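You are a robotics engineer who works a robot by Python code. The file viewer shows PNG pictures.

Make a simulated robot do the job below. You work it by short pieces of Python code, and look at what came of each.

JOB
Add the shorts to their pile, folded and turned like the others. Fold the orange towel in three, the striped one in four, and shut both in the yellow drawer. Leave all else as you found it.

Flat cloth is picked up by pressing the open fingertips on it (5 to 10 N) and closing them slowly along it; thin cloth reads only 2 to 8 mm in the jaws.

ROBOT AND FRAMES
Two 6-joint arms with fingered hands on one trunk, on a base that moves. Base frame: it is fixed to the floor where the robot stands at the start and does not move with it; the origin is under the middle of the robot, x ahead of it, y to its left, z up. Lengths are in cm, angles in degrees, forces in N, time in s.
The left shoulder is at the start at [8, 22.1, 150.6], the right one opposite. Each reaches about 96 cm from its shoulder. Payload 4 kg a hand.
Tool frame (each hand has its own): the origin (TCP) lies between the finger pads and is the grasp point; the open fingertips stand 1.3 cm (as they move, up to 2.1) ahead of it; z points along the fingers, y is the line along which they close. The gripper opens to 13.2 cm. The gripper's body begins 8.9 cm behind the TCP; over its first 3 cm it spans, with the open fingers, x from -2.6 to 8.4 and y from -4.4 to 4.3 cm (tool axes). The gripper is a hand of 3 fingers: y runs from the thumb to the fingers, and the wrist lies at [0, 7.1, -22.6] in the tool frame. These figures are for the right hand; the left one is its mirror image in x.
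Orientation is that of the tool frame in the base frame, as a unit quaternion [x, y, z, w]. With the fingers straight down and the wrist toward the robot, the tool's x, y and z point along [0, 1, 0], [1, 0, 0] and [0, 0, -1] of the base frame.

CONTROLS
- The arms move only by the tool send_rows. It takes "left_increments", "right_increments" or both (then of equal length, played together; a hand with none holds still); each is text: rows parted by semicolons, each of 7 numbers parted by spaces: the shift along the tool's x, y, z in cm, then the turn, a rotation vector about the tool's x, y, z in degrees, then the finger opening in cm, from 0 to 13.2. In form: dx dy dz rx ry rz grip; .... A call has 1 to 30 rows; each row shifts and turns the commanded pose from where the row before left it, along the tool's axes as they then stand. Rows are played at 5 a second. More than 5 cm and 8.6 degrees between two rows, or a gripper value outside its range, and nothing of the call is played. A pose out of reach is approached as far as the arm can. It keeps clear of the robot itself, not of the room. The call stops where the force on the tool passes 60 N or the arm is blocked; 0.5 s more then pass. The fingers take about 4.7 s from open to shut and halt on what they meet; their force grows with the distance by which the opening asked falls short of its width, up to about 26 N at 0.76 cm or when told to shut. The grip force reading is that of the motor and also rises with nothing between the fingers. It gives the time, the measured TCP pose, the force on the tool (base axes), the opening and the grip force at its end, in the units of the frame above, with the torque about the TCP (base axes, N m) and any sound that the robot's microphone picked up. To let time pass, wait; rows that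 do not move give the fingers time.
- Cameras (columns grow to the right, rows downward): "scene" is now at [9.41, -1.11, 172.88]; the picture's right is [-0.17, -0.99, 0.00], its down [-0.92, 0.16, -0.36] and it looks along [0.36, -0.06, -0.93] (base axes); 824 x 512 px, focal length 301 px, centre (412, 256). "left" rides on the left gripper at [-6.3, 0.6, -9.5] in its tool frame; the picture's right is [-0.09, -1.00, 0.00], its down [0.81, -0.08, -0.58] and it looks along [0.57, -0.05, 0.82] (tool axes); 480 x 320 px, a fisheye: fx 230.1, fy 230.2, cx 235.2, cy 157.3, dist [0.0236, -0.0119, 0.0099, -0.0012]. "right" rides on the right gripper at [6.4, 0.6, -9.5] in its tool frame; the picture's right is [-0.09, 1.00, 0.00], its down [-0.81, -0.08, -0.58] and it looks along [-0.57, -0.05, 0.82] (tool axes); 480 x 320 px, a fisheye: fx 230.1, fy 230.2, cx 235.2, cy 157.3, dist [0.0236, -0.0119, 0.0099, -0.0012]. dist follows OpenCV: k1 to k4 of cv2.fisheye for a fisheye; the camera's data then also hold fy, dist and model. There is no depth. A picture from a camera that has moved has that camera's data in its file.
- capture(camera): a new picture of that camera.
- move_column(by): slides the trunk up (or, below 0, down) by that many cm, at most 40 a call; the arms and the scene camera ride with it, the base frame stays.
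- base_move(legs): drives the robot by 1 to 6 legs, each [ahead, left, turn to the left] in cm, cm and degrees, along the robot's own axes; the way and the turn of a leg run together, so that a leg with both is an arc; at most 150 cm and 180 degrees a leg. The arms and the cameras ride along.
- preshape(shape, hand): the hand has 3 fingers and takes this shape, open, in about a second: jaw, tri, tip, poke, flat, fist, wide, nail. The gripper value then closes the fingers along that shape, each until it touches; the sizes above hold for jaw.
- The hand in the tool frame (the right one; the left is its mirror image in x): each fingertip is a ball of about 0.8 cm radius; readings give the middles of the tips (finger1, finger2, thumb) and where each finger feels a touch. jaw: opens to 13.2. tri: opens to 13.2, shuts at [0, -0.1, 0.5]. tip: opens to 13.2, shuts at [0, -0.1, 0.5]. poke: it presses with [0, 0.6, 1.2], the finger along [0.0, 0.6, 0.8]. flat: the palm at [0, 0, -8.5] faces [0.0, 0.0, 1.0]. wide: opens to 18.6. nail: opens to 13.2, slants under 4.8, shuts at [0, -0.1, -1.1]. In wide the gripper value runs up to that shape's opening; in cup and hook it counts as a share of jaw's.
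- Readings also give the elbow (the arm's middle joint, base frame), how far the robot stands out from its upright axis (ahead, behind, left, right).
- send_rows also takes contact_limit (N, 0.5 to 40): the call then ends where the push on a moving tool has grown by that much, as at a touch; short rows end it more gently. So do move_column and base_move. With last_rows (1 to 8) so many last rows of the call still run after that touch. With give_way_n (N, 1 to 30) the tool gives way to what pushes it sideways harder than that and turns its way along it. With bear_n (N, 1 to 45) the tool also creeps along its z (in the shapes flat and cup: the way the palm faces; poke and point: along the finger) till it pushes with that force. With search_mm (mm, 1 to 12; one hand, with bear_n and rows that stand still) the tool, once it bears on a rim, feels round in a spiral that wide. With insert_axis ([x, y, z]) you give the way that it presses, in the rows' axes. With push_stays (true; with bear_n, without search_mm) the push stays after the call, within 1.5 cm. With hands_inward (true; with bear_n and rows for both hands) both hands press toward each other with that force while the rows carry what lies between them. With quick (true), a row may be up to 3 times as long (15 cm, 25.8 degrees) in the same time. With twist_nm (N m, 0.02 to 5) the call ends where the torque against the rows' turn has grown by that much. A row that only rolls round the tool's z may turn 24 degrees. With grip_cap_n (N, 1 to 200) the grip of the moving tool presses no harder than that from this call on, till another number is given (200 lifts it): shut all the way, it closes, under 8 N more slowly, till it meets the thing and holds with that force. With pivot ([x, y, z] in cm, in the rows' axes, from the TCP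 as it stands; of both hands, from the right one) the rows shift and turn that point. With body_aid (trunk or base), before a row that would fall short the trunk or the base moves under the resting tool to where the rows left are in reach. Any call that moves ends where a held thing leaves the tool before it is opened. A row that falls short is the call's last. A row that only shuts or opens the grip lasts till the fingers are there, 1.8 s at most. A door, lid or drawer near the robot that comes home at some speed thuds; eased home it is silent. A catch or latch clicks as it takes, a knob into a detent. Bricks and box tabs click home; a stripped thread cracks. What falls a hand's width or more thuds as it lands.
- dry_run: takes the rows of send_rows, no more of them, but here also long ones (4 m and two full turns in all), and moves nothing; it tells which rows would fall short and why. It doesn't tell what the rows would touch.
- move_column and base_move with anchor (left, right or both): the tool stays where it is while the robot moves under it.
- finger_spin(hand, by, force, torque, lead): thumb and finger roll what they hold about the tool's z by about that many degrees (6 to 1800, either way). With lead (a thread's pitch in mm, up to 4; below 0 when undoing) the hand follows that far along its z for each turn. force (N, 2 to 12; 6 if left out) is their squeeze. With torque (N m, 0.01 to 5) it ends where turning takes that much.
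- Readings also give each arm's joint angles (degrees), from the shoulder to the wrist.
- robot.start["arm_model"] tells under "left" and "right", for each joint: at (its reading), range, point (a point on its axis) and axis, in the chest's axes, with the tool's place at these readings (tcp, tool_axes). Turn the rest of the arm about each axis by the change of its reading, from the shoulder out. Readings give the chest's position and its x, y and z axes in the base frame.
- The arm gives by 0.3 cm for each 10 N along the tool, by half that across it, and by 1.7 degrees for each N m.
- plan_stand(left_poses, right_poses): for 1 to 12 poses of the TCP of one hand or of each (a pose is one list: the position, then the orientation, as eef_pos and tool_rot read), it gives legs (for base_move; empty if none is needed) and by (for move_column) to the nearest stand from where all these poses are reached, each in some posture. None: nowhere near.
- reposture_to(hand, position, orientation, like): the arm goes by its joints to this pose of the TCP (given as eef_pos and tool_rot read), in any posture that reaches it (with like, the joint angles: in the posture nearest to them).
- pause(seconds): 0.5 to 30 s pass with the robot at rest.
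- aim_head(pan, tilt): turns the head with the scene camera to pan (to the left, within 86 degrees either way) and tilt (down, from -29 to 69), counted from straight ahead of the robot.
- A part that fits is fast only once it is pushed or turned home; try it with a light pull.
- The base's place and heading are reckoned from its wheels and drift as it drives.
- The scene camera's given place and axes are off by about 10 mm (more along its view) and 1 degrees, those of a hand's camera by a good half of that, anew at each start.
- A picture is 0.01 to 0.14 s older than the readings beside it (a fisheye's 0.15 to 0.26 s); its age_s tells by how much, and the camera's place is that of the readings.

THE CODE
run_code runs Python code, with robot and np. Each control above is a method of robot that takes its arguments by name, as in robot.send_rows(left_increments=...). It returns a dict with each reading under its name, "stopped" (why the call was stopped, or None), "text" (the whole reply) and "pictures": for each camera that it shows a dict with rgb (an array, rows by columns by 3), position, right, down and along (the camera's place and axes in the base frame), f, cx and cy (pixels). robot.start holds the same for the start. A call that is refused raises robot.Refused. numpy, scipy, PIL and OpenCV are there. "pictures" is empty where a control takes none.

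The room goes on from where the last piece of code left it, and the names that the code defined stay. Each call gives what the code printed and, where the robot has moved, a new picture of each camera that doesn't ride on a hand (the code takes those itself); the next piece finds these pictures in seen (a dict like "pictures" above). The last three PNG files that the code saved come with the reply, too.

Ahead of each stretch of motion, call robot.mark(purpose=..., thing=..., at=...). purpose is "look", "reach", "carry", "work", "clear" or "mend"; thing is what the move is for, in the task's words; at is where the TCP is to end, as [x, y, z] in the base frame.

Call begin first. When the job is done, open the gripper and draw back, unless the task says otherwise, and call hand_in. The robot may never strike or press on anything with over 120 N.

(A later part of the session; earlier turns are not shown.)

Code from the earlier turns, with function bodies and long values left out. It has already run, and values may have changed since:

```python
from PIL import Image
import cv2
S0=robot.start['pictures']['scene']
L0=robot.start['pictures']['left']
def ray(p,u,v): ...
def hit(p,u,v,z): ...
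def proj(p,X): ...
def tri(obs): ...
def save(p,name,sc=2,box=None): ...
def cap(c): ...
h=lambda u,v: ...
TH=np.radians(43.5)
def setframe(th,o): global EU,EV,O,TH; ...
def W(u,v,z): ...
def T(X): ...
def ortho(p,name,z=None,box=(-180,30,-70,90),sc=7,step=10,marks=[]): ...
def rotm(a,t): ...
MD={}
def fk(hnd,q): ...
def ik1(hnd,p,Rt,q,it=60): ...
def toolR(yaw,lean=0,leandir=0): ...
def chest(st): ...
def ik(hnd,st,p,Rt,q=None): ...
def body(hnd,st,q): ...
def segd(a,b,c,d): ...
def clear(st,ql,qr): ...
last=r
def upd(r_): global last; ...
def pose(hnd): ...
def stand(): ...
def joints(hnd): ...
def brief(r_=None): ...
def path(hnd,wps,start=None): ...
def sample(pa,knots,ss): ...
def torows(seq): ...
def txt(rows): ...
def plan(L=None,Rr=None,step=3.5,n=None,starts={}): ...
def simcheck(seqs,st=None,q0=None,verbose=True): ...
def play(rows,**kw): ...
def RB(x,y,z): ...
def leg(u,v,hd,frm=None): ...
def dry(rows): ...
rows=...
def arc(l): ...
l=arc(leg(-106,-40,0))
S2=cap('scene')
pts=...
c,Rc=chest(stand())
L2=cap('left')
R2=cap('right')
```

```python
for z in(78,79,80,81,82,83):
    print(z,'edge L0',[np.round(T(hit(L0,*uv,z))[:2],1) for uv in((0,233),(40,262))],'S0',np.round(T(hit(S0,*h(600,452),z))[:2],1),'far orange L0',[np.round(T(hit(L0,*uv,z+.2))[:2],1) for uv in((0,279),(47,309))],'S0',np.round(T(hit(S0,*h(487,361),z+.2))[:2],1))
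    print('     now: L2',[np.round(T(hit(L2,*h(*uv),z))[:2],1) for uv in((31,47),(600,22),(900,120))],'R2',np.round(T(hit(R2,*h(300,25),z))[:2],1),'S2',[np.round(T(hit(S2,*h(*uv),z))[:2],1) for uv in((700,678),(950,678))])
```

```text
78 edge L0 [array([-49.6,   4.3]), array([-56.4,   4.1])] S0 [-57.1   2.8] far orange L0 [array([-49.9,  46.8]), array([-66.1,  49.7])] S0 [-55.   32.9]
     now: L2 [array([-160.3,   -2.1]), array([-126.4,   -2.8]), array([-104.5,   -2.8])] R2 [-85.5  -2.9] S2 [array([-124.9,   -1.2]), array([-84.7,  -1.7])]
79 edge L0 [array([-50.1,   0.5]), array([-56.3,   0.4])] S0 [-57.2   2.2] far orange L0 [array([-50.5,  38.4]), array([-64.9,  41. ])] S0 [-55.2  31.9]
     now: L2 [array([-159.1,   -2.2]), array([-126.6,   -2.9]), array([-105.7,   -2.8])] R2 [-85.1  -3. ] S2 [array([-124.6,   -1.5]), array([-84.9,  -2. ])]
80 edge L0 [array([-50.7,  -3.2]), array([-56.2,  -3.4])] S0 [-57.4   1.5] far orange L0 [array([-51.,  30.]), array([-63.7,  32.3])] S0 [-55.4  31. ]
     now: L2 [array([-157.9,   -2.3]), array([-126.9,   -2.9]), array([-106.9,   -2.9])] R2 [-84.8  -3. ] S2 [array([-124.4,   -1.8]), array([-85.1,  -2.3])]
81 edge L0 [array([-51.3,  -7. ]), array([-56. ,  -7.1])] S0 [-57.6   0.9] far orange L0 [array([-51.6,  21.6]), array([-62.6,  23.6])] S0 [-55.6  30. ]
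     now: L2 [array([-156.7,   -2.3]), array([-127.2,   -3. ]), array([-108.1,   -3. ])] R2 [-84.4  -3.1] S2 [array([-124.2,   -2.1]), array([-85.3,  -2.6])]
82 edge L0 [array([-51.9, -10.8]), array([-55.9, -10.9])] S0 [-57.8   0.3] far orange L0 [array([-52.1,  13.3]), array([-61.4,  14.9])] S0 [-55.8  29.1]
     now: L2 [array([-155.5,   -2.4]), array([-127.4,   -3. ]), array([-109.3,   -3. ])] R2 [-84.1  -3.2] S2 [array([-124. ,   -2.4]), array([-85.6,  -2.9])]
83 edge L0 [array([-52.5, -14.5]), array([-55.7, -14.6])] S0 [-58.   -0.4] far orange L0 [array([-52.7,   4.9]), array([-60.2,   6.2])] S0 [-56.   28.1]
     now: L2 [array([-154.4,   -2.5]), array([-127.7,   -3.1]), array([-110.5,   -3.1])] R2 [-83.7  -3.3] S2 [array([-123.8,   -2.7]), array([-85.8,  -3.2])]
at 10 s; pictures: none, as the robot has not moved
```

```python
ZT=79.5
def blueness(im):
    im=im.astype(float); return (im[...,2]-im[...,0])/(im.sum(-1)+30)
def edgepts(p):
    box=(-172,12,-12,88);sc=6
    im=ortho(p,None,box=box,sc=sc,step=0); B=cv2.GaussianBlur(blueness(im),(0,0),1.0); G=cv2.GaussianBlur(im.astype(float).sum(-1),(0,0),1.0)
    out={k:[] for k in 'FBLR'}
    ix=lambda u:int((u-box[0])*sc); iy=lambda v:int((box[3]-v)*sc)
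    def cross(prof,gp,coord):   # from inside to outside
        ins=np.median(prof[:5])
        if ins<0.07 or prof[-4:].max()>0.035: return None
        k=np.where(prof>0.5*(ins+np.median(prof[-4:])))[0].max()
        g0=np.median(gp[max(0,k-16):max(1,k-10)])
        for j in range(max(0,k-10),k):
            if gp[j]<0.72*g0 and prof[j]>0.05: return coord[j]
        return coord[k]
    for u in np.arange(-150,-8,2.):
        for key,vs in(('F',np.arange(4,-7,-1/sc)),('B',np.arange(69,83,1/sc))):
            ys=[iy(v) for v in vs]; pr=B[ys,ix(u)]; gp=G[ys,ix(u)]
            st_=np.where(pr>0.08)[0]
            if len(st_)<8: continue
            c=cross(pr[st_[2]:],gp[st_[2]:],vs[st_[2]:]) if len(pr)-st_[2]>10 else None
            if c is not None: out[key].append((u,c))
    for v in np.arange(6,70,1.5):
        for key,us in(('R',np.arange(-6,8,1/sc)),('L',np.arange(-153,-167,-1/sc))):
            xs=[ix(u) for u in us]; c=cross(B[iy(v),xs],G[iy(v),xs],us)
            if c is not None: out[key].append((c,v))
    return {k:np.array(v) for k,v in out.items()}
def rline(x,y):
    if len(x)<6: return None
    best=None;rng=np.random.default_rng(0)
    for _ in range(200):
        i,j=rng.choice(len(x),2,replace=False); a=(y[i]-y[j])/(x[i]-x[j])
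        if abs(a)>0.1: continue
        m=np.abs(y-y[i]-a*(x-x[i]))<0.35
        if best is None or m.sum()>best.sum(): best=m
    if best is None or best.sum()<6: return None
    a,b=np.polyfit(x[best],y[best],1); return a,b,int(best.sum()),x[best].mean(),np.ptp(x[best])
def edges(p):
    E=edgepts(p);o={}
    for k in 'FBLR':
        if len(E[k])<6: continue
        x,y=(E[k][:,0],E[k][:,1]) if k in'FB' else (E[k][:,1],E[k][:,0])
        l=rline(x,y)
        if l: o[k]=l; print(k,'angle %.2f'%(np.degrees(l[0])*(1 if k in'FB' else -1)),'at %.0f: %.2f'%(l[3],l[0]*l[3]+l[1]),'n',l[2],'span',l[4])
    return o
def shiftframe(du,dv,dth=0,about=(0,0)):
    """what now reads 'about'+(du,dv) will read 'about'; axes turn by dth"""
    Pw=W(about[0]+du,about[1]+dv,0)[:2]; th=TH+np.radians(dth)
    ev=np.array([np.cos(th),np.sin(th)]);eu=np.array([np.sin(th),-np.cos(th)])
    setframe(th,Pw-about[0]*eu-about[1]*ev)
o=edges(S2)
```

```text
F angle -0.85 at -81: -2.21 n 45 span 126.0
B angle -0.67 at -80: 74.55 n 71 span 140.0
L angle -0.85 at 40: -159.04 n 40 span 58.5
R angle -1.11 at 38: 0.53 n 43 span 63.0
at 10 s; pictures: none, as the robot has not moved
```

```python
shiftframe(0.5-0,38-38,0); shiftframe(0,-2.2,0)
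shiftframe(0,0,-0.82,about=(-80,38))
o=edges(S2);print(stand())
ortho(S2,'a.png',z=ZT+0.4,box=(-160,-80,0,65),sc=16,step=5)
ortho(S2,'b.png',z=ZT+3.5,box=(-95,-45,28,72),sc=22,step=5)
```

```text
F angle -0.13 at -79: -0.07 n 45 span 126.0
B angle 0.15 at -80: 76.72 n 71 span 140.0
L angle -0.02 at 40: -159.59 n 39 span 57.0
R angle -0.26 at 38: 0.03 n 43 span 63.0
(np.float64(-104.78594496352113), np.float64(-38.942112562157575), np.float64(0.031065595537647896), np.float64(150.57))
at 10 s; pictures: a.png, b.png
```

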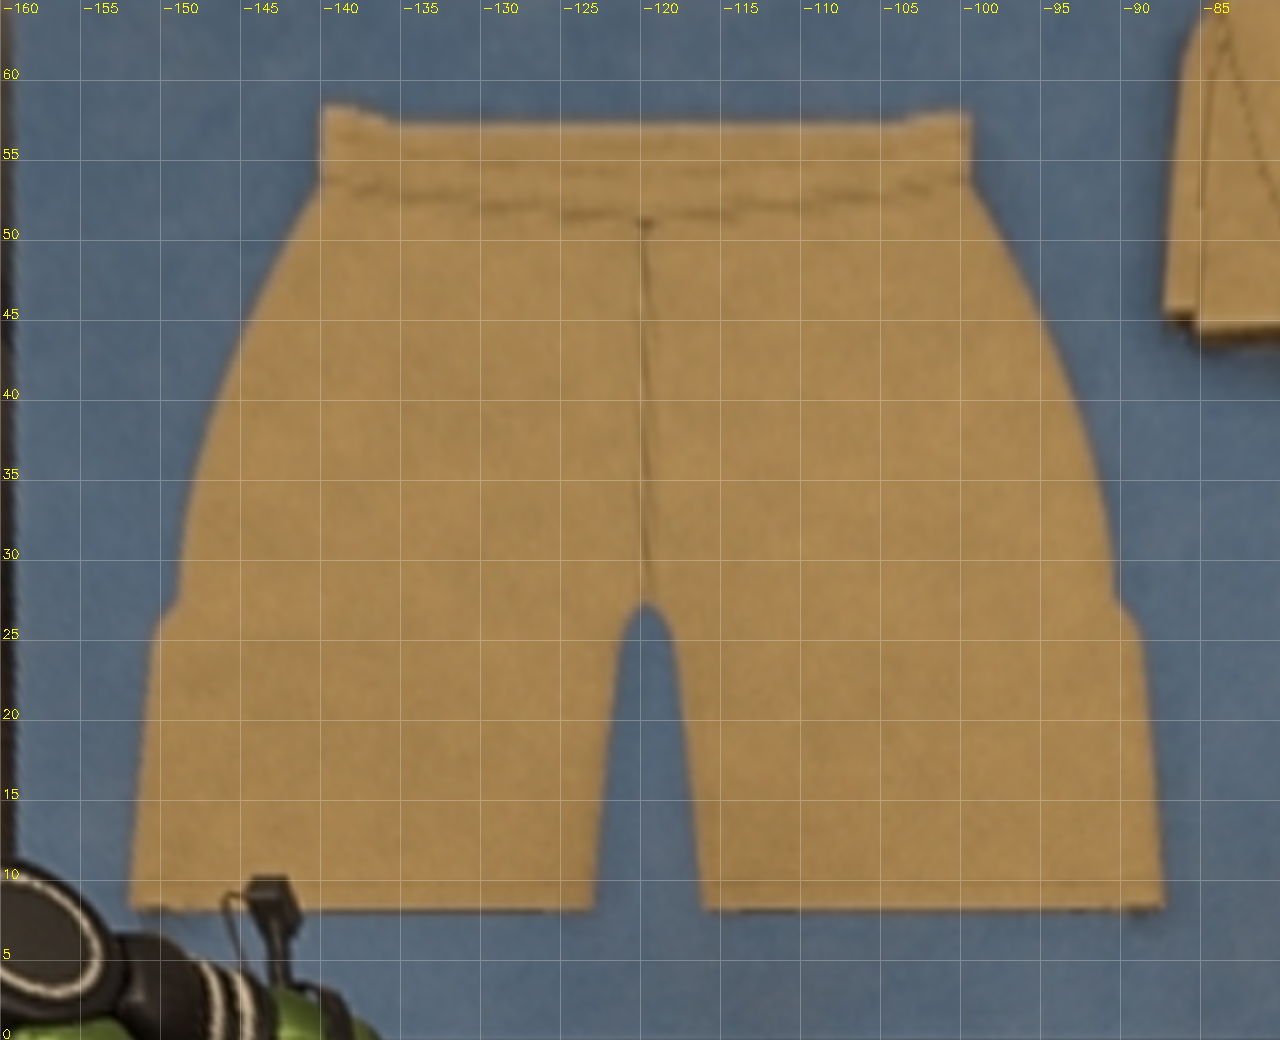

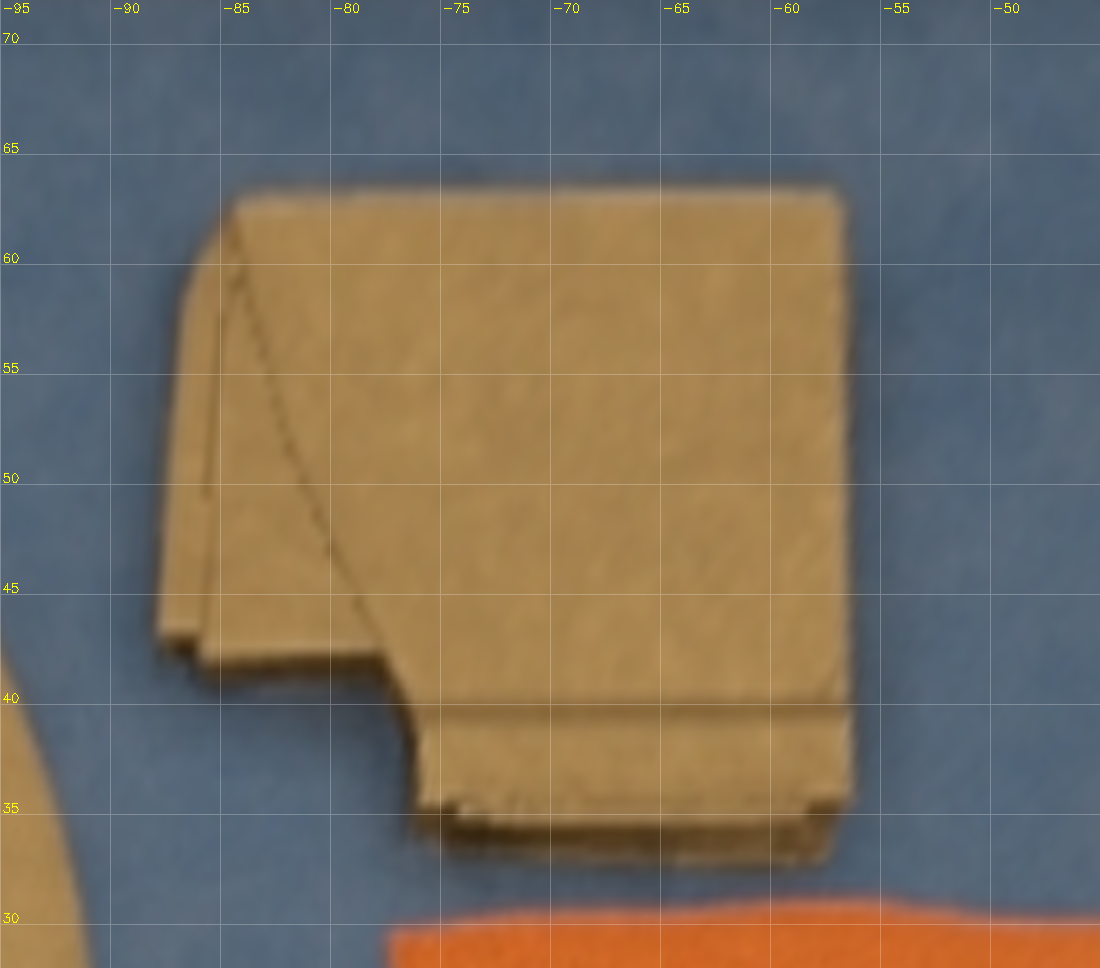

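```python
UC=-119.6
def seed(hnd,yawrel):
    # seed for hand-down pose with tool y at yawrel (deg, + = left) to the arm's plane
    s_=1 if hnd=='left' else -1
    return np.array([0,30,70,40*np.sin(np.radians(yawrel))*s_,-90,yawrel*s_*0.85])
def ikd(hnd,st,p,Rt):
    c,Rc=chest(st); pl=Rc.T@(p-c); Rl=Rc.T@Rt; m=MD[hnd]
    d=pl+Rl@[0,7.07,-22.56]-m['pt'][1]; az=np.degrees(np.arctan2(d[1],d[0]))
    yr=(np.degrees(np.arctan2(Rl[1,1],Rl[0,1]))-az+180)%360-180
    q=seed(hnd,yr);q[0]=az*np.sign(m['ax'][0][2])
    return ik1(hnd,pl,Rl,q,60)
def ev(st,pl,Rl,pr,Rr_):
    ql,el=ikd('left',st,pl,Rl);qr,er=ikd('right',st,pr,Rr_)
    ez=min(body('left',st,ql)[0][1][2],body('right',st,qr)[0][1][2])
    return np.array([el,er,clear(st,ql,qr),ez,ql[2],qr[2],ql[4],qr[4]])
np.set_printoptions(linewidth=200,suppress=True)
for hd in(15,25,35):
  for z in(130,136,142):
    for u0 in(-90,-96):
        st=(u0,-18,hd,z); D=22; st2=(u0-D,-18,hd,z)
        E=[ev(st,W(-90.5,11,ZT+1.5),toolR(90),W(-102.6,54.5,ZT+1.5),toolR(-90)),
           ev(st,W(UC+D/2,12,ZT+14),toolR(100),W(UC+D/2,54,ZT+9),toolR(-90)),
           ev(st2,W(UC-26,11,ZT+2.5),toolR(90),W(UC-14,54.5,ZT+2.5),toolR(-90))]
        E=np.array(E);print(st,'err',E[:,:2].round(1).ravel(),'clear',E[:,2].round(0),'ez',E[:,3].min().round(),'elb',E[:,4:6].min().round(),'wr',E[:,6:].min().round())
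```

```text
(-90, -18, 15, 130) err [ 0.   0.   5.7  0.  11.   0.9] clear [ 8. 15. 29.] ez 92.0 elb 21.0 wr -114.0
(-96, -18, 15, 130) err [0.  0.  1.9 0.  6.5 0. ] clear [ 4. 13. 28.] ez 92.0 elb 38.0 wr -114.0
(-90, -18, 15, 136) err [0.  0.  0.3 0.  5.8 3.4] clear [13. 18. 29.] ez 98.0 elb 17.0 wr -114.0
(-96, -18, 15, 136) err [0.  0.  0.  0.  1.7 0.7] clear [ 7. 14. 30.] ez 98.0 elb 18.0 wr -114.0
(-90, -18, 15, 142) err [0.  3.1 0.  1.2 0.9 6.2] clear [12. 20. 29.] ez 104.0 elb 27.0 wr -114.0
(-96, -18, 15, 142) err [0.  1.1 0.  0.  0.  3.7] clear [10. 17. 30.] ez 104.0 elb 28.0 wr -109.0
(-90, -18, 25, 130) err [0.  0.  5.1 0.  9.2 0. ] clear [ 6. 14. 30.] ez 92.0 elb 45.0 wr -114.0
(-96, -18, 25, 130) err [0.  0.  1.8 0.  5.5 0. ] clear [ 2. 12. 26.] ez 92.0 elb 57.0 wr -114.0
(-90, -18, 25, 136) err [0.  0.  0.2 0.  4.3 0. ] clear [ 8. 16. 30.] ez 98.0 elb 26.0 wr -114.0
(-96, -18, 25, 136) err [0.  0.  0.  0.  0.9 0. ] clear [ 4. 13. 29.] ez 98.0 elb 45.0 wr -114.0
(-90, -18, 25, 142) err [0.  0.  0.  0.  0.  2.6] clear [13. 18. 30.] ez 104.0 elb 25.0 wr -113.0
(-96, -18, 25, 142) err [0. 0. 0. 0. 0. 0.] clear [ 8. 14. 30.] ez 104.0 elb 15.0 wr -108.0
(-90, -18, 35, 130) err [0.  0.  4.6 0.  7.9 0. ] clear [ 4. 13. 28.] ez 93.0 elb 61.0 wr -114.0
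(-96, -18, 35, 130) err [0.  0.  1.7 0.  4.8 0. ] clear [ 1. 11. 25.] ez 93.0 elb 69.0 wr -114.0
(-90, -18, 35, 136) err [0.  0.  0.1 0.  3.3 0. ] clear [ 6. 15. 30.] ez 99.0 elb 50.0 wr -114.0
(-96, -18, 35, 136) err [0.  0.  0.  0.  0.4 0. ] clear [ 2. 11. 26.] ez 99.0 elb 60.0 wr -114.0
(-90, -18, 35, 142) err [0. 0. 0. 0. 0. 0.] clear [ 8. 16. 30.] ez 104.0 elb 31.0 wr -112.0
(-96, -18, 35, 142) err [0. 0. 0. 0. 0. 0.] clear [ 5. 12. 29.] ez 104.0 elb 46.0 wr -107.0
at 10 s; pictures: none, as the robot has not moved
```

```python
TD=76.7;TW=159.6
def localize(p,apply=True,use='FBLR'):
    o={k:v for k,v in edges(p).items() if k in use}
    A=[];b=[]
    for k,(a,c,n,m,sp) in o.items():
        for x in(m-sp/3,m+sp/3):
            y=a*x+c;w=np.sqrt(n)
            if k in'FB': A.append(w*np.array([0,1,x+80]));b.append(w*(y-(0 if k=='F' else TD)))
            else: A.append(w*np.array([1,0,-(x-38)]));b.append(w*(y-(0 if k=='R' else -TW)))
    A.append([.01,0,0]);b.append(0);A.append([0,.01,0]);b.append(0)
    du,dv,dt=np.linalg.lstsq(np.array(A),np.array(b),rcond=None)[0]
    print('correction du %.2f dv %.2f dth %.2f'%(du,dv,np.degrees(dt)))
    if apply: shiftframe(du,dv,np.degrees(dt),about=(-80,38)); print('stand',np.round(stand(),1))
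def drive(u,v,hd,**kw):
    su,sv,sh,_=stand(); c=W(su,sv,0)
    l=arc(leg(u,v,hd,frm=(c[0],c[1],np.degrees(TH)+sh)))
    return upd(robot.base_move(legs=[l],**kw))
robot.mark(purpose='reach',thing='the shorts',at=list(W(-86,22,92)))
drive(-94,-17,30);brief()
upd(robot.aim_head(pan=-12,tilt=62))
S3=cap('scene');localize(S3);ortho(S3,'a.png',z=ZT+0.3,box=(-165,-45,-10,80),sc=11,step=5)
```

```text
t 12.2 stopped None stand [-93.5 -16.5  28.7 150.6]
  left [-131.65   -3.03   91.92] F [ 0.4 -0.8 -0.2] grip 6.0 0.1 tips [[-1.2, 3.87, 0.48], [1.18, 3.77, 0.56], [0.02, -3.9, 0.4]] q [  28.  -20.  117.   38. -113.   72.]
  right [-84.3   22.89  91.95] F [-0.1 -0.4 -0.5] grip 5.98 0.1 tips [[1.2, 3.84, 0.56], [-1.19, 3.82, 0.51], [0.01, -3.93, 0.43]] q [  28.  -20.  117.   38. -114.   72.]
F angle -0.44 at -103: -0.22 n 26 span 56.0
B angle -0.46 at -80: 76.11 n 71 span 140.0
L angle -0.15 at 38: -159.22 n 42 span 61.5
correction du 0.38 dv -0.54 dth -0.45
stand [-93.5 -16.3  29.1 150.6]
at 13 s; pictures: scene, a.png
```

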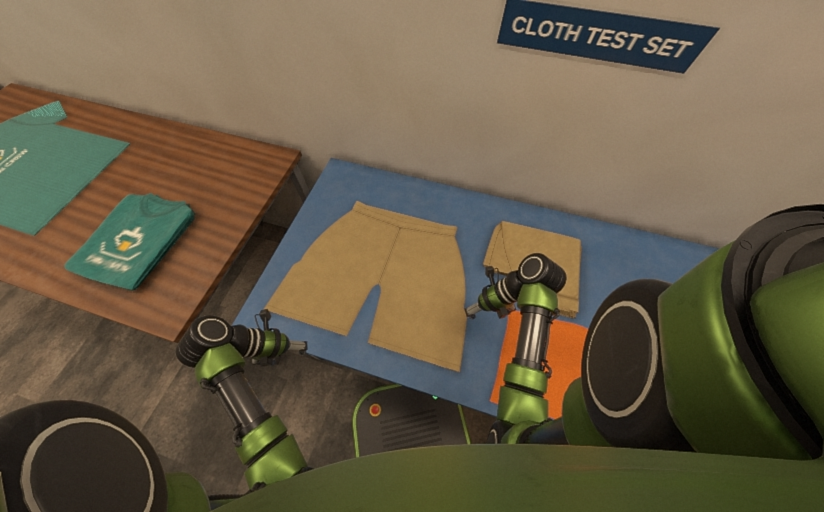

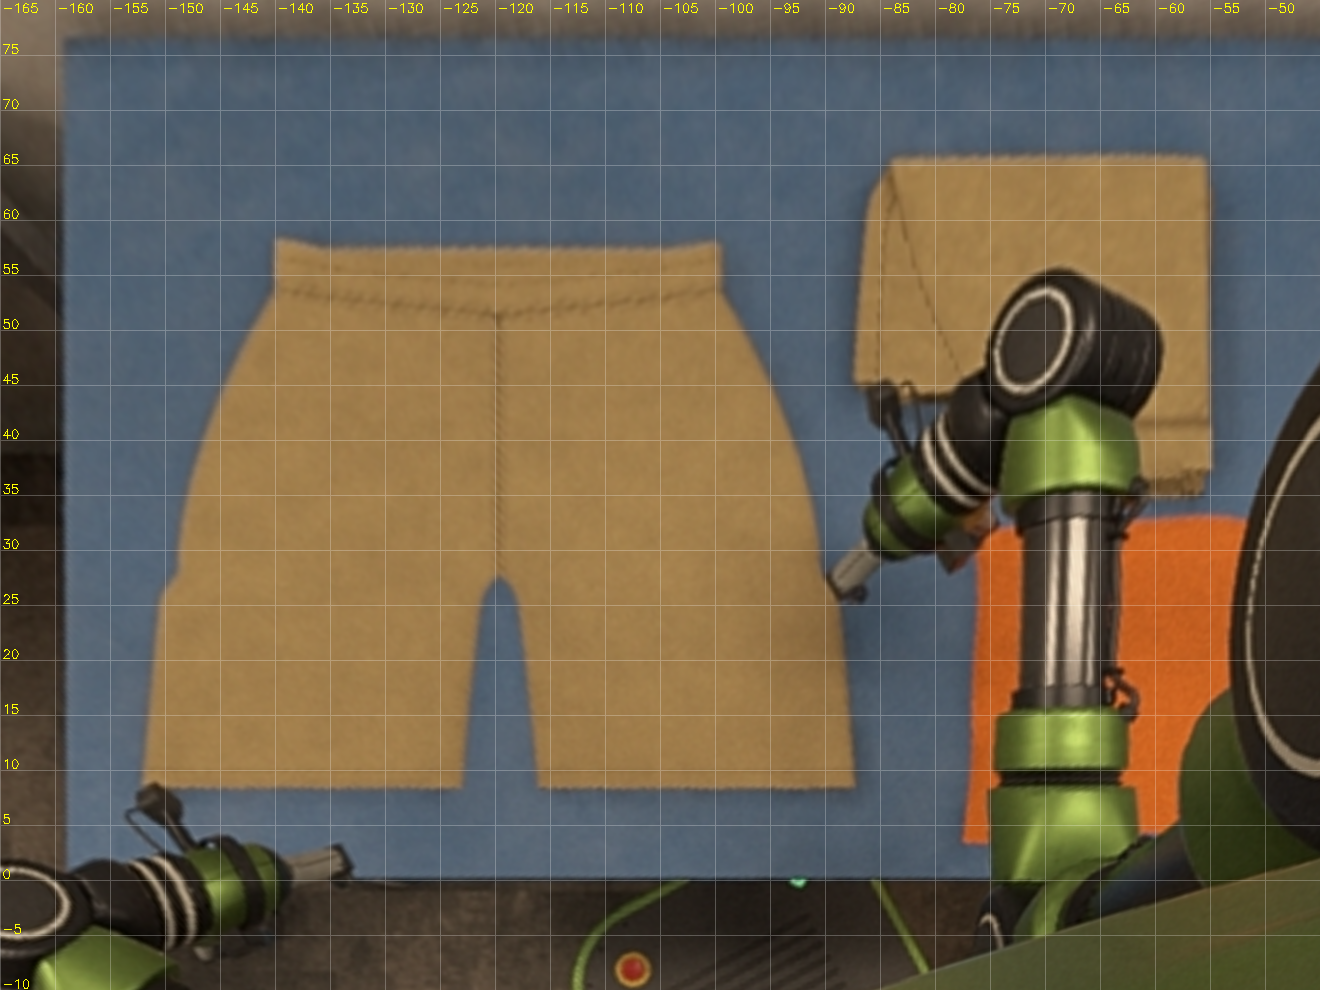

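```python
R3=cap('right')
g=4.5
PL=W(-87.6-0.4-3.05,11.3,ZT); PR=W(-99.4-0.4-3.05,54.7,ZT)
up=np.array([0,0,1.])
seqs,rows=plan([(PL+14*up,toolR(90),g)],[(PR+14*up,toolR(-90),g)],step=4.2)
w=simcheck(seqs);dry(rows)
save(R3,'c.png')
```

```text
sim: n 12 err 0.0 clear 5.6 elbowz 112.9 jump 11 {'left': array([-59.,  -2., 104.,  34., -80., 121.]), 'right': array([ 11.,  30.,  59.,  39., -78., 104.])}
dry: left hand would fall short: row 2, 3, 4, 5, 6, 7, 8, 9 (row 2: the arm would meet the robot's body; short by 1.0 cm and 1.0 degrees; another posture of the arm reaches the last pose; with body_aid the robot looks for a place from which the rows are in reach)
at 13 s; pictures: scene, c.png
```

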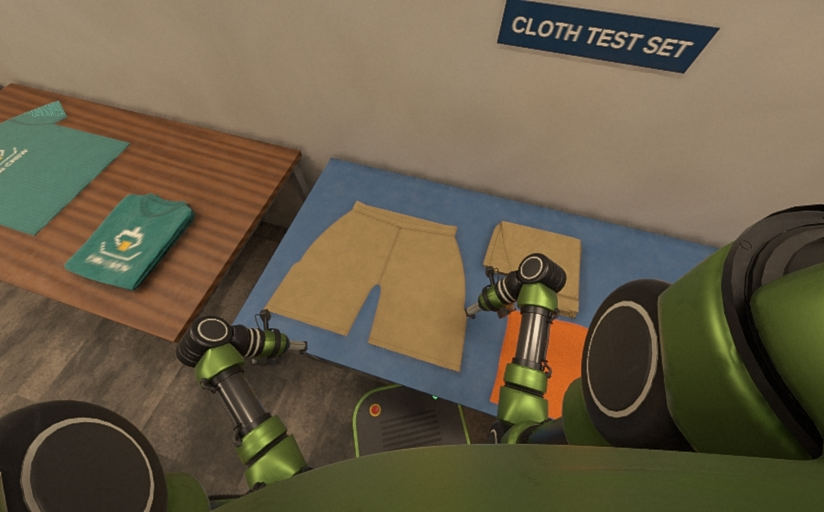

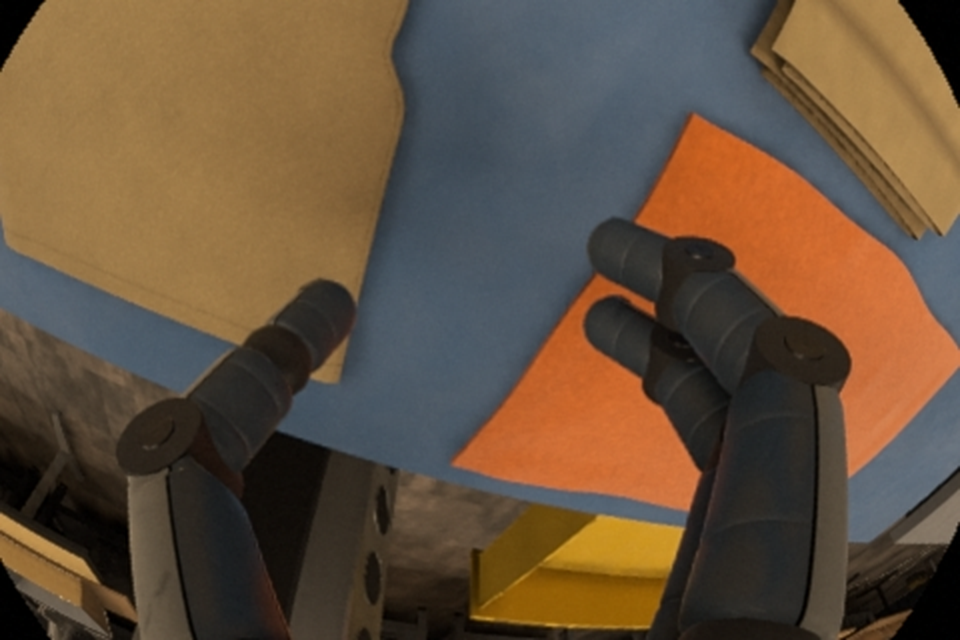

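```python
for z in(78.5,79.5,80.5,81.5):
    print(z,'R3',[np.round(T(hit(R3,*h(*uv),z))[:2],1) for uv in((340,381),(8,245),(452,464),(694,113))],'S3',[np.round(T(hit(S3,*uv,z))[:2],1) for uv in((460.5,371),(369,343),(490,401))])
seqs,rows=plan([(W(-117,16,ZT+14),toolR(103),5.3),(PL+14*up,toolR(90),g)],[(W(-95,41,ZT+14),toolR(-77),5.3),(PR+14*up,toolR(-90),g)],step=4.2)
w=simcheck(seqs);dry(rows)
# virtual check of the whole fold with the trunk 9.5 lower
def foldpath(ZT,D=22,hn=14,hf=9):
    a=plan([(W(-97,11.6,ZT+9),toolR(93),0),(W(UC+D/2,12,ZT+hn),toolR(100),0)],[(W(-106.3,54.6,ZT+6),None,0),(W(UC+D/2,54.4,ZT+hf),None,0)],step=2.5,
       starts={'left':(W(-93.3,11.3,ZT+1.5),toolR(90),0),'right':(W(-105.1,54.7,ZT+1.5),toolR(-90),0)})
    b=plan([(W(-140,11.6,ZT+10),toolR(95),0),(W(-145.5,11.3,ZT+2.5),toolR(90),0)],[(W(-132.5,54.6,ZT+6),None,0),(W(-133.5,54.7,ZT+2.5),None,0)],step=2.5,
       starts={'left':(W(UC-D/2,12,ZT+hn),toolR(100),0),'right':(W(UC-D/2,54.4,ZT+hf),toolR(-90),0)})
    return a,b
a,b=foldpath(ZT); st=list(stand());st[3]=141.
w1=simcheck(a[0],st,w[4]); st[0]-=22; w2=simcheck(b[0],st,w1[4])
```

```text
78.5 R3 [array([-86.7,   5.4]), array([-117.1,    5.6]), array([-76.,  -0.]), array([-75.1,  30.7])] S3 [array([-86.8,   8.9]), array([-115.7,    8.6]), array([-77. ,   3.5])]
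79.5 R3 [array([-86.7,   6.4]), array([-115.8,    6.7]), array([-76.5,   1.3]), array([-75.7,  30.6])] S3 [array([-86.9,   8.7]), array([-115.5,    8.4]), array([-77.2,   3.4])]
80.5 R3 [array([-86.8,   7.5]), array([-114.5,    7.7]), array([-77. ,   2.5]), array([-76.2,  30.6])] S3 [array([-87. ,   8.6]), array([-115.3,    8.2]), array([-77.4,   3.3])]
81.5 R3 [array([-86.8,   8.5]), array([-113.2,    8.7]), array([-77.4,   3.8]), array([-76.7,  30.5])] S3 [array([-87.1,   8.4]), array([-115.1,    8.1]), array([-77.6,   3.2])]
sim: n 15 err 0.0 clear 5.6 elbowz 112.9 jump 9 {'left': array([-59.,  -2., 104.,  34., -80., 121.]), 'right': array([ 11.,  30.,  59.,  39., -78., 104.])}
dry: every row is in reach
sim: n 10 err 0.0 clear 7.6 elbowz 103.3 jump 4 {'left': array([ -31.,   -7.,  125.,   40., -104.,  117.]), 'right': array([  5.,  33.,  62.,  37., -79., 112.])}
sim: n 9 err 0.0 clear 14.6 elbowz 103.3 jump 6 {'left': array([  -5.,   -6.,  104.,   39., -112.,   77.]), 'right': array([  3.,  39.,  40.,  39., -65., 104.])}
at 13 s; pictures: scene
```

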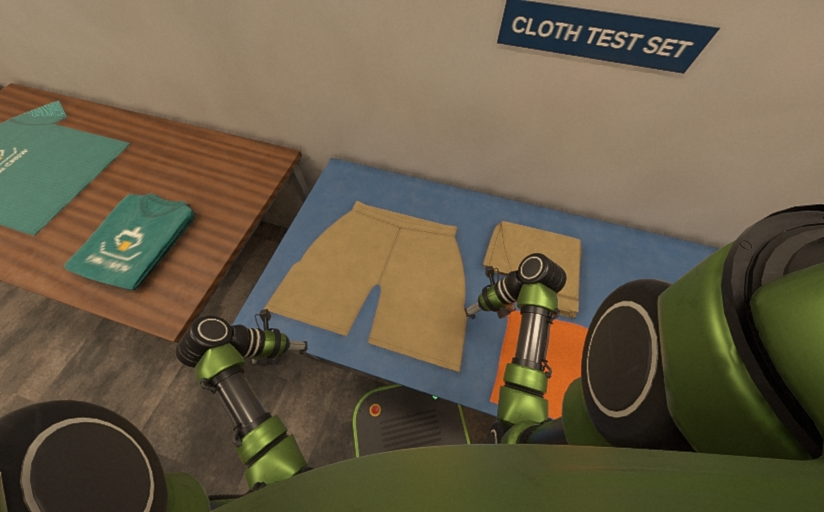

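```python
ZT=80.0
def vdry(keys):
    """keys: list of (stand, (pl,Rl) or None, (pr,Rr) or None), dry-run as if from those stands"""
    c0,Rc0=chest(stand()); seq={'left':[pose('left')+(5,)],'right':[pose('right')+(5,)]}
    for st,l,r_ in keys:
        c,Rc=chest(st)
        for k,x in(('left',l),('right',r_)):
            seq[k].append(seq[k][-1] if x is None else (c0+Rc0@Rc.T@(x[0]-c),Rc0@Rc.T@x[1],5))
    rows={k:torows(v) for k,v in seq.items()}
    dry(rows)
def keysof(seqs,st,every=2):
    n=len(next(iter(seqs.values())));idx=sorted(set(list(range(0,n,every))+[n-1]))
    return [(tuple(st),seqs['left'][i][:2] if 'left' in seqs else None,seqs['right'][i][:2] if 'right' in seqs else None) for i in idx]
PL=W(-87.4-0.4-3.05,10.5,ZT); PR=W(-99.3-0.4-3.05,54.0,ZT)
seqs,rows=plan([(W(-117,16,ZT+14),toolR(103),5.3),(PL+14*up,toolR(90),g)],[(W(-95,41,ZT+14),toolR(-77),5.3),(PR+14*up,toolR(-90),g)],step=4.2)
a,b=foldpath(ZT); st=list(stand());st[3]=141.; st2=list(st);st2[0]-=22
K=keysof(seqs,stand(),3)[1:];print(len(K));K+=keysof(a[0],st);print(len(K));K+=keysof(b[0],st2)[1:];print(len(K))
vdry(K)
```

```text
5
11
16
dry: every row is in reach
at 13 s; pictures: scene
```

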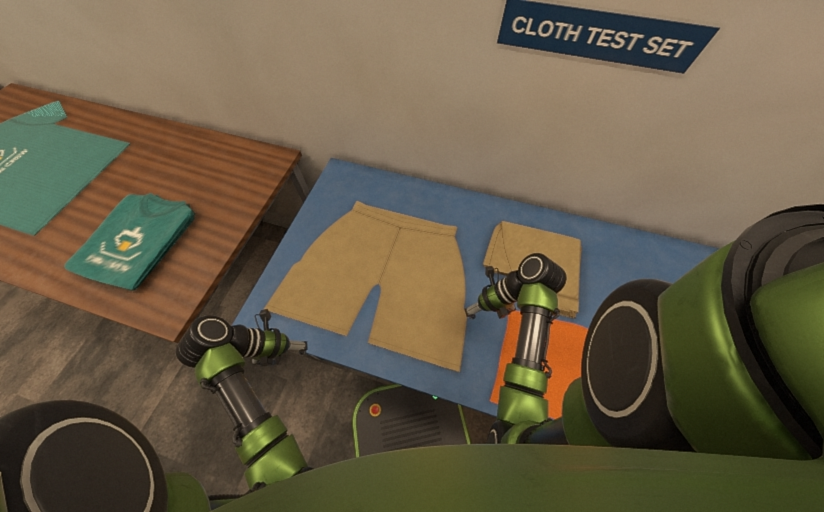

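```python
robot.mark(purpose='reach',thing='the shorts',at=list(PR+4.5*up))
play(rows)
L4=cap('left');R4=cap('right')
upd(robot.move_column(by=-9.5));brief()
L5=cap('left');R5=cap('right');S5=cap('scene')
def tipmarks(hd):
    p,Rm=pose(hd);return [T(p+Rm@np.array(t)) for t in last[hd+'_fingertips']]
def both(name,pl=None,pr=None,sc=1.7):
    pl=pl or cap('left');pr=pr or cap('right')
    im=Image.fromarray(np.hstack([pl['rgb'],pr['rgb']]));im.resize((int(im.width*sc),int(im.height*sc)),Image.LANCZOS).save(name)
both('a.png',L5,R5)
ortho(L5,'b.png',z=ZT+.3,box=(-105,-80,0,22),sc=30,step=2,marks=tipmarks('left'))
ortho(R5,'c.png',z=ZT+.3,box=(-115,-90,44,66),sc=30,step=2,marks=tipmarks('right'))
```

```text
t 19.3 stopped None stand [-93.5 -16.   29.1 141. ]
  left [-90.84  10.41  84.64] F [ 0.1  0.  -0.3] grip 4.55 0.1 tips [[-1.28, 3.09, 0.61], [1.28, 3.11, 0.56], [0.01, -3.19, 0.42]] q [-61.  -4. 106.  33. -80. 123.]
  right [-102.75   53.97   84.63] F [0.1 0.1 0.4] grip 4.58 0.1 tips [[1.26, 3.06, 0.55], [-1.21, 3.09, 0.44], [-0.01, -3.29, 0.36]] q [ 10.  28.  65.  38. -80. 106.]
at 19 s; pictures: scene, a.png, b.png, c.png
```

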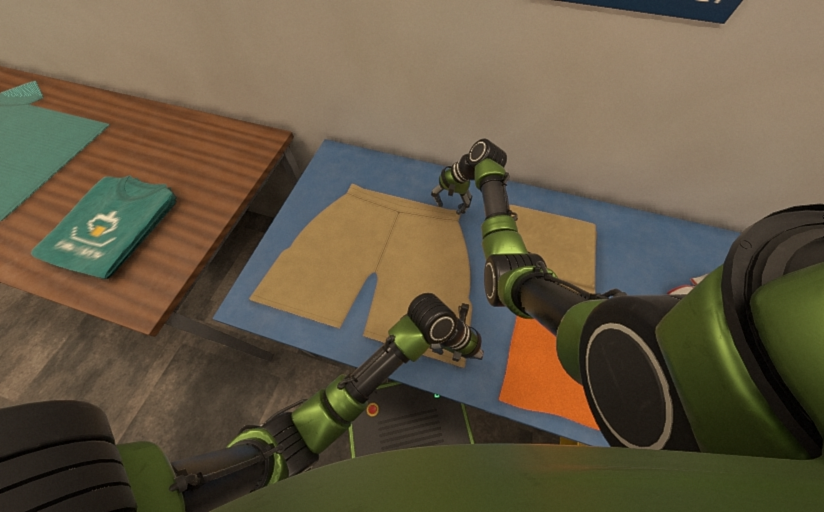

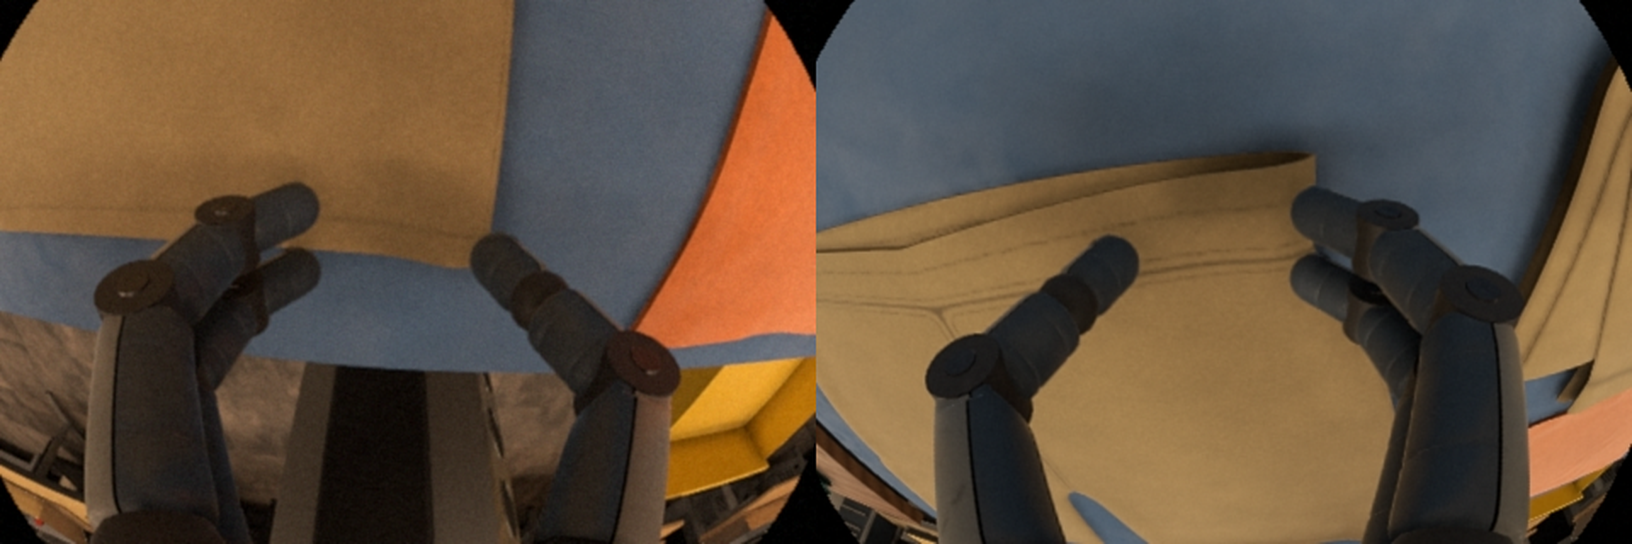

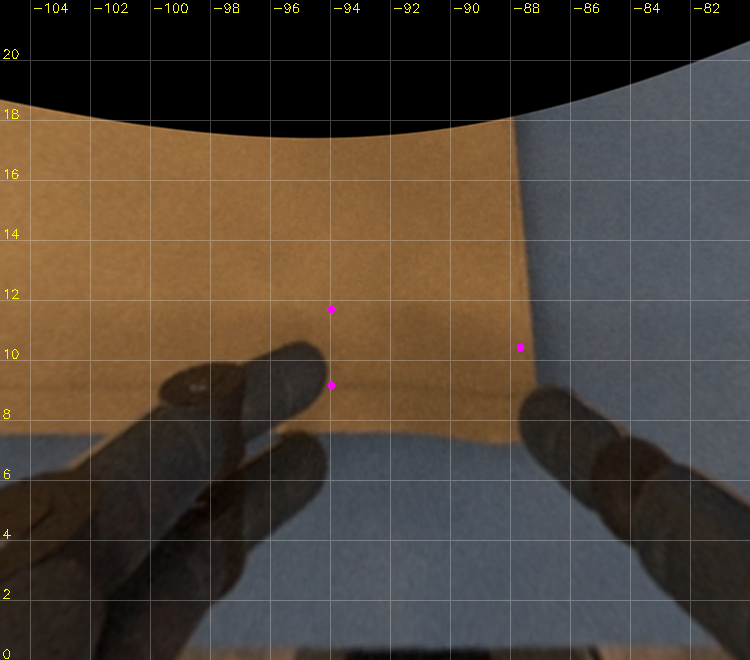

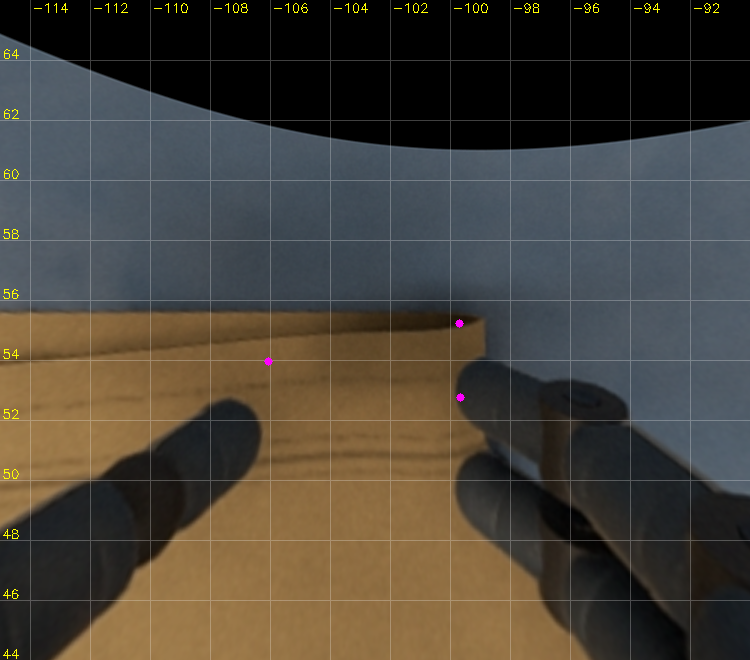

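```python
def planez(p1,p2,box,zs,maskdark=True):
    out=[]
    for z in zs:
        a=ortho(p1,None,z=z,box=box,sc=12,step=0).astype(float);b=ortho(p2,None,z=z,box=box,sc=12,step=0).astype(float)
        m=(a.sum(-1)>170)&(b.sum(-1)>170); m=cv2.erode(m.astype(np.uint8),np.ones((7,7)))>0
        A,B=blueness(a)[m],blueness(b)[m]; out.append(np.corrcoef(A,B)[0,1])
    return np.round(out,3)
ortho(R4,'a.png',z=ZT+.3,box=(-125,-75,40,70),sc=24,step=2,marks=tipmarks('right'))
ortho(R5,'b.png',z=ZT+.3,box=(-125,-75,40,70),sc=24,step=2,marks=tipmarks('right'))
ortho(L4,'c.png',z=ZT+.3,box=(-120,-70,-4,26),sc=24,step=2,marks=tipmarks('left'))
for hd,p in(('left',L5),('right',R5)):
    P_,Rm=pose(hd);print(hd,[np.round(proj(p,P_+Rm@np.array(t)),1) for t in last[hd+'_fingertips']])
    P_,Rm=pose(hd);print('  in scene',[np.round(proj(S5,P_+Rm@np.array(t)),1) for t in last[hd+'_fingertips']])
```

```text
left [array([176.7, 116.9]), array([178.1, 159.9]), array([297.3, 151. ])]
  in scene [array([444.1, 344.3]), array([441.6, 354. ]), array([466.8, 356.5])]
right [array([293.7, 119.5]), array([292.7, 161.4]), array([171.9, 153.1])]
  in scene [array([459.8, 209.5]), array([458.2, 215.2]), array([440.1, 207.4])]
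at 19 s; pictures: a.png, b.png, c.png
```

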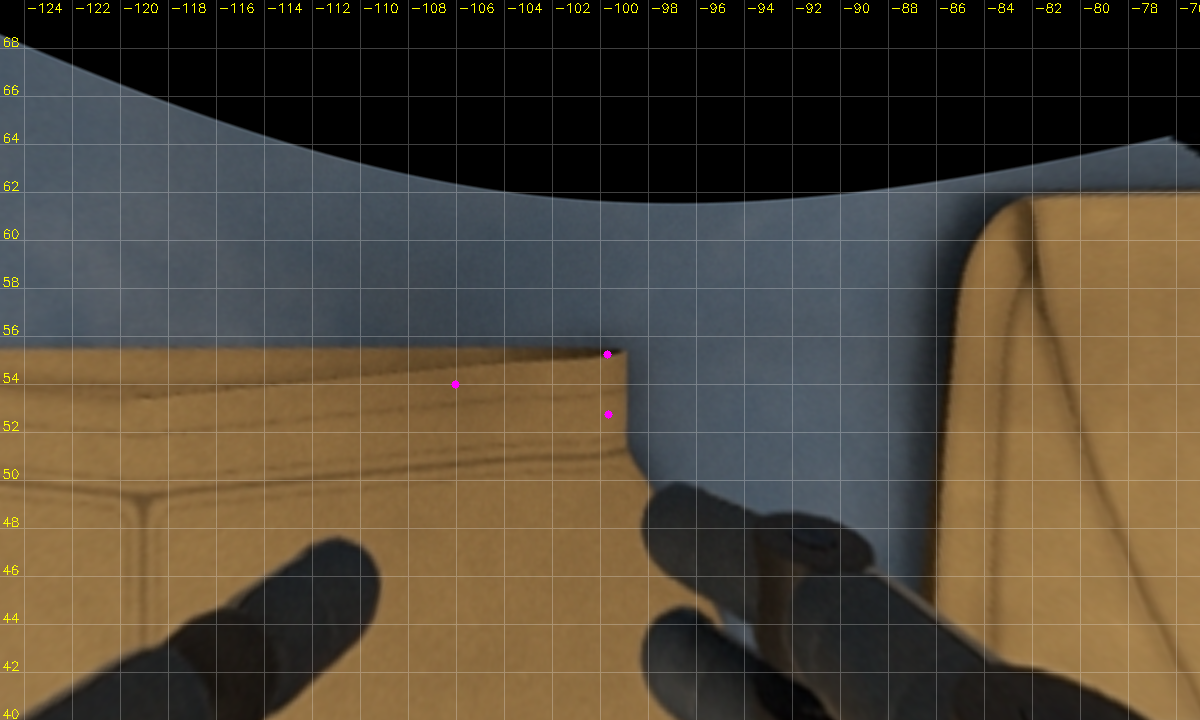

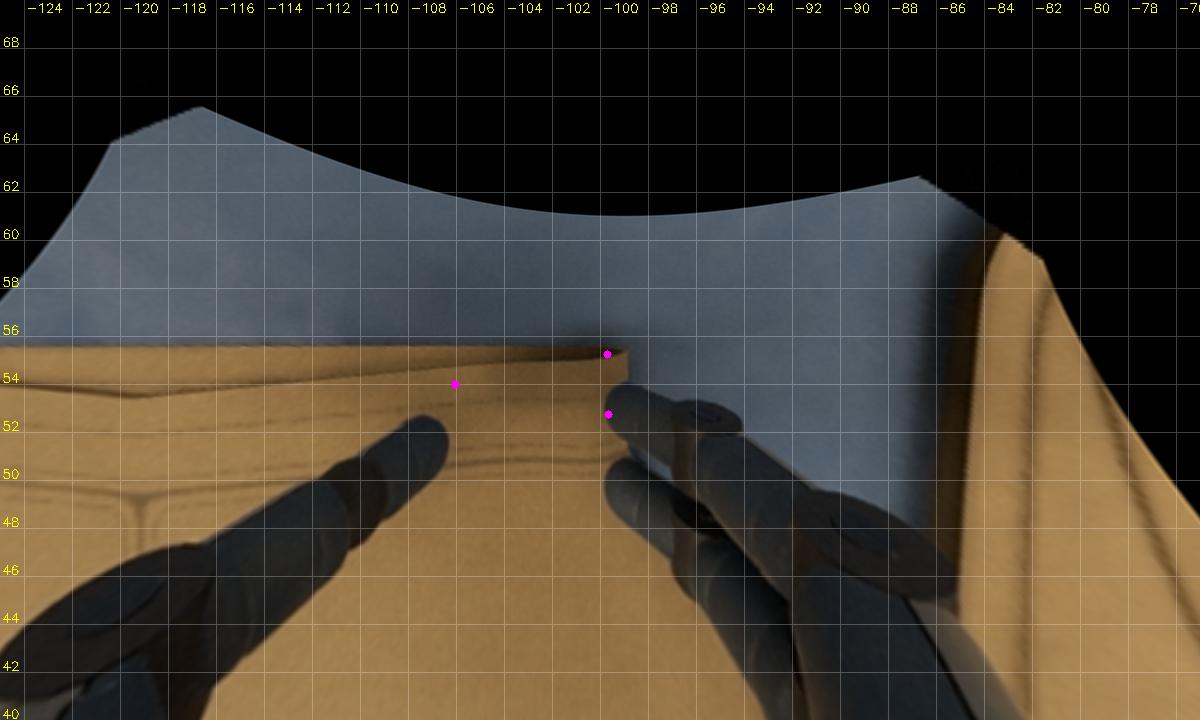

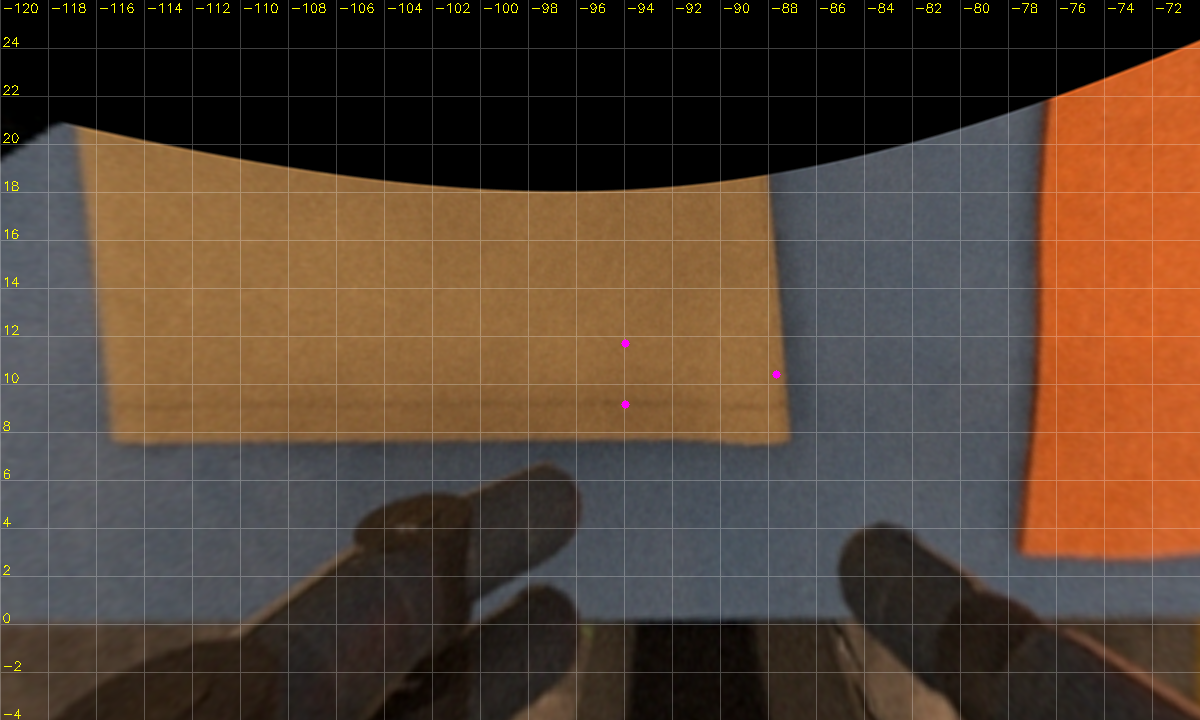

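```python
PL=W(-91.0,10.4,82.3); PR=W(-102.75,52.5,82.3)
seqs,rows=plan([(PL,toolR(90),g)],[(PR,toolR(-90),g)],n=3)
robot.mark(purpose='reach',thing='the shorts',at=list(PR-up))
play(rows)
def still(n,**gs): return {k:[np.r_[np.zeros(6),v]]*n for k,v in gs.items()}
play(still(7,left=g,right=g),bear_n=7);brief()
both('a.png')
```

```text
t 22.3 stopped None stand [-93.5 -16.2  29.1 141.1]
  left [-90.98  10.41  81.52] F [-2.1  0.5  6. ] grip 3.75 1.9 tips [[-1.15, 2.6, 0.39], [1.26, 2.63, 0.41], [-0.01, -2.47, 0.23]] q [-61.  -4. 101.  34. -77. 120.]
  right [-102.78   52.56   81.66] F [ 1.2 -1.3  6.3] grip 4.6 0.1 tips [[1.26, 3.06, 0.55], [-1.21, 3.09, 0.44], [-0.01, -3.29, 0.36]] q [ 10.  26.  62.  39. -77. 103.]
  > left joints allow a turn about the tool's z of: [60.0, -40.0]
  > right joints allow a turn about the tool's z of: [50.0, -70.0]
at 22 s; pictures: scene, a.png
```

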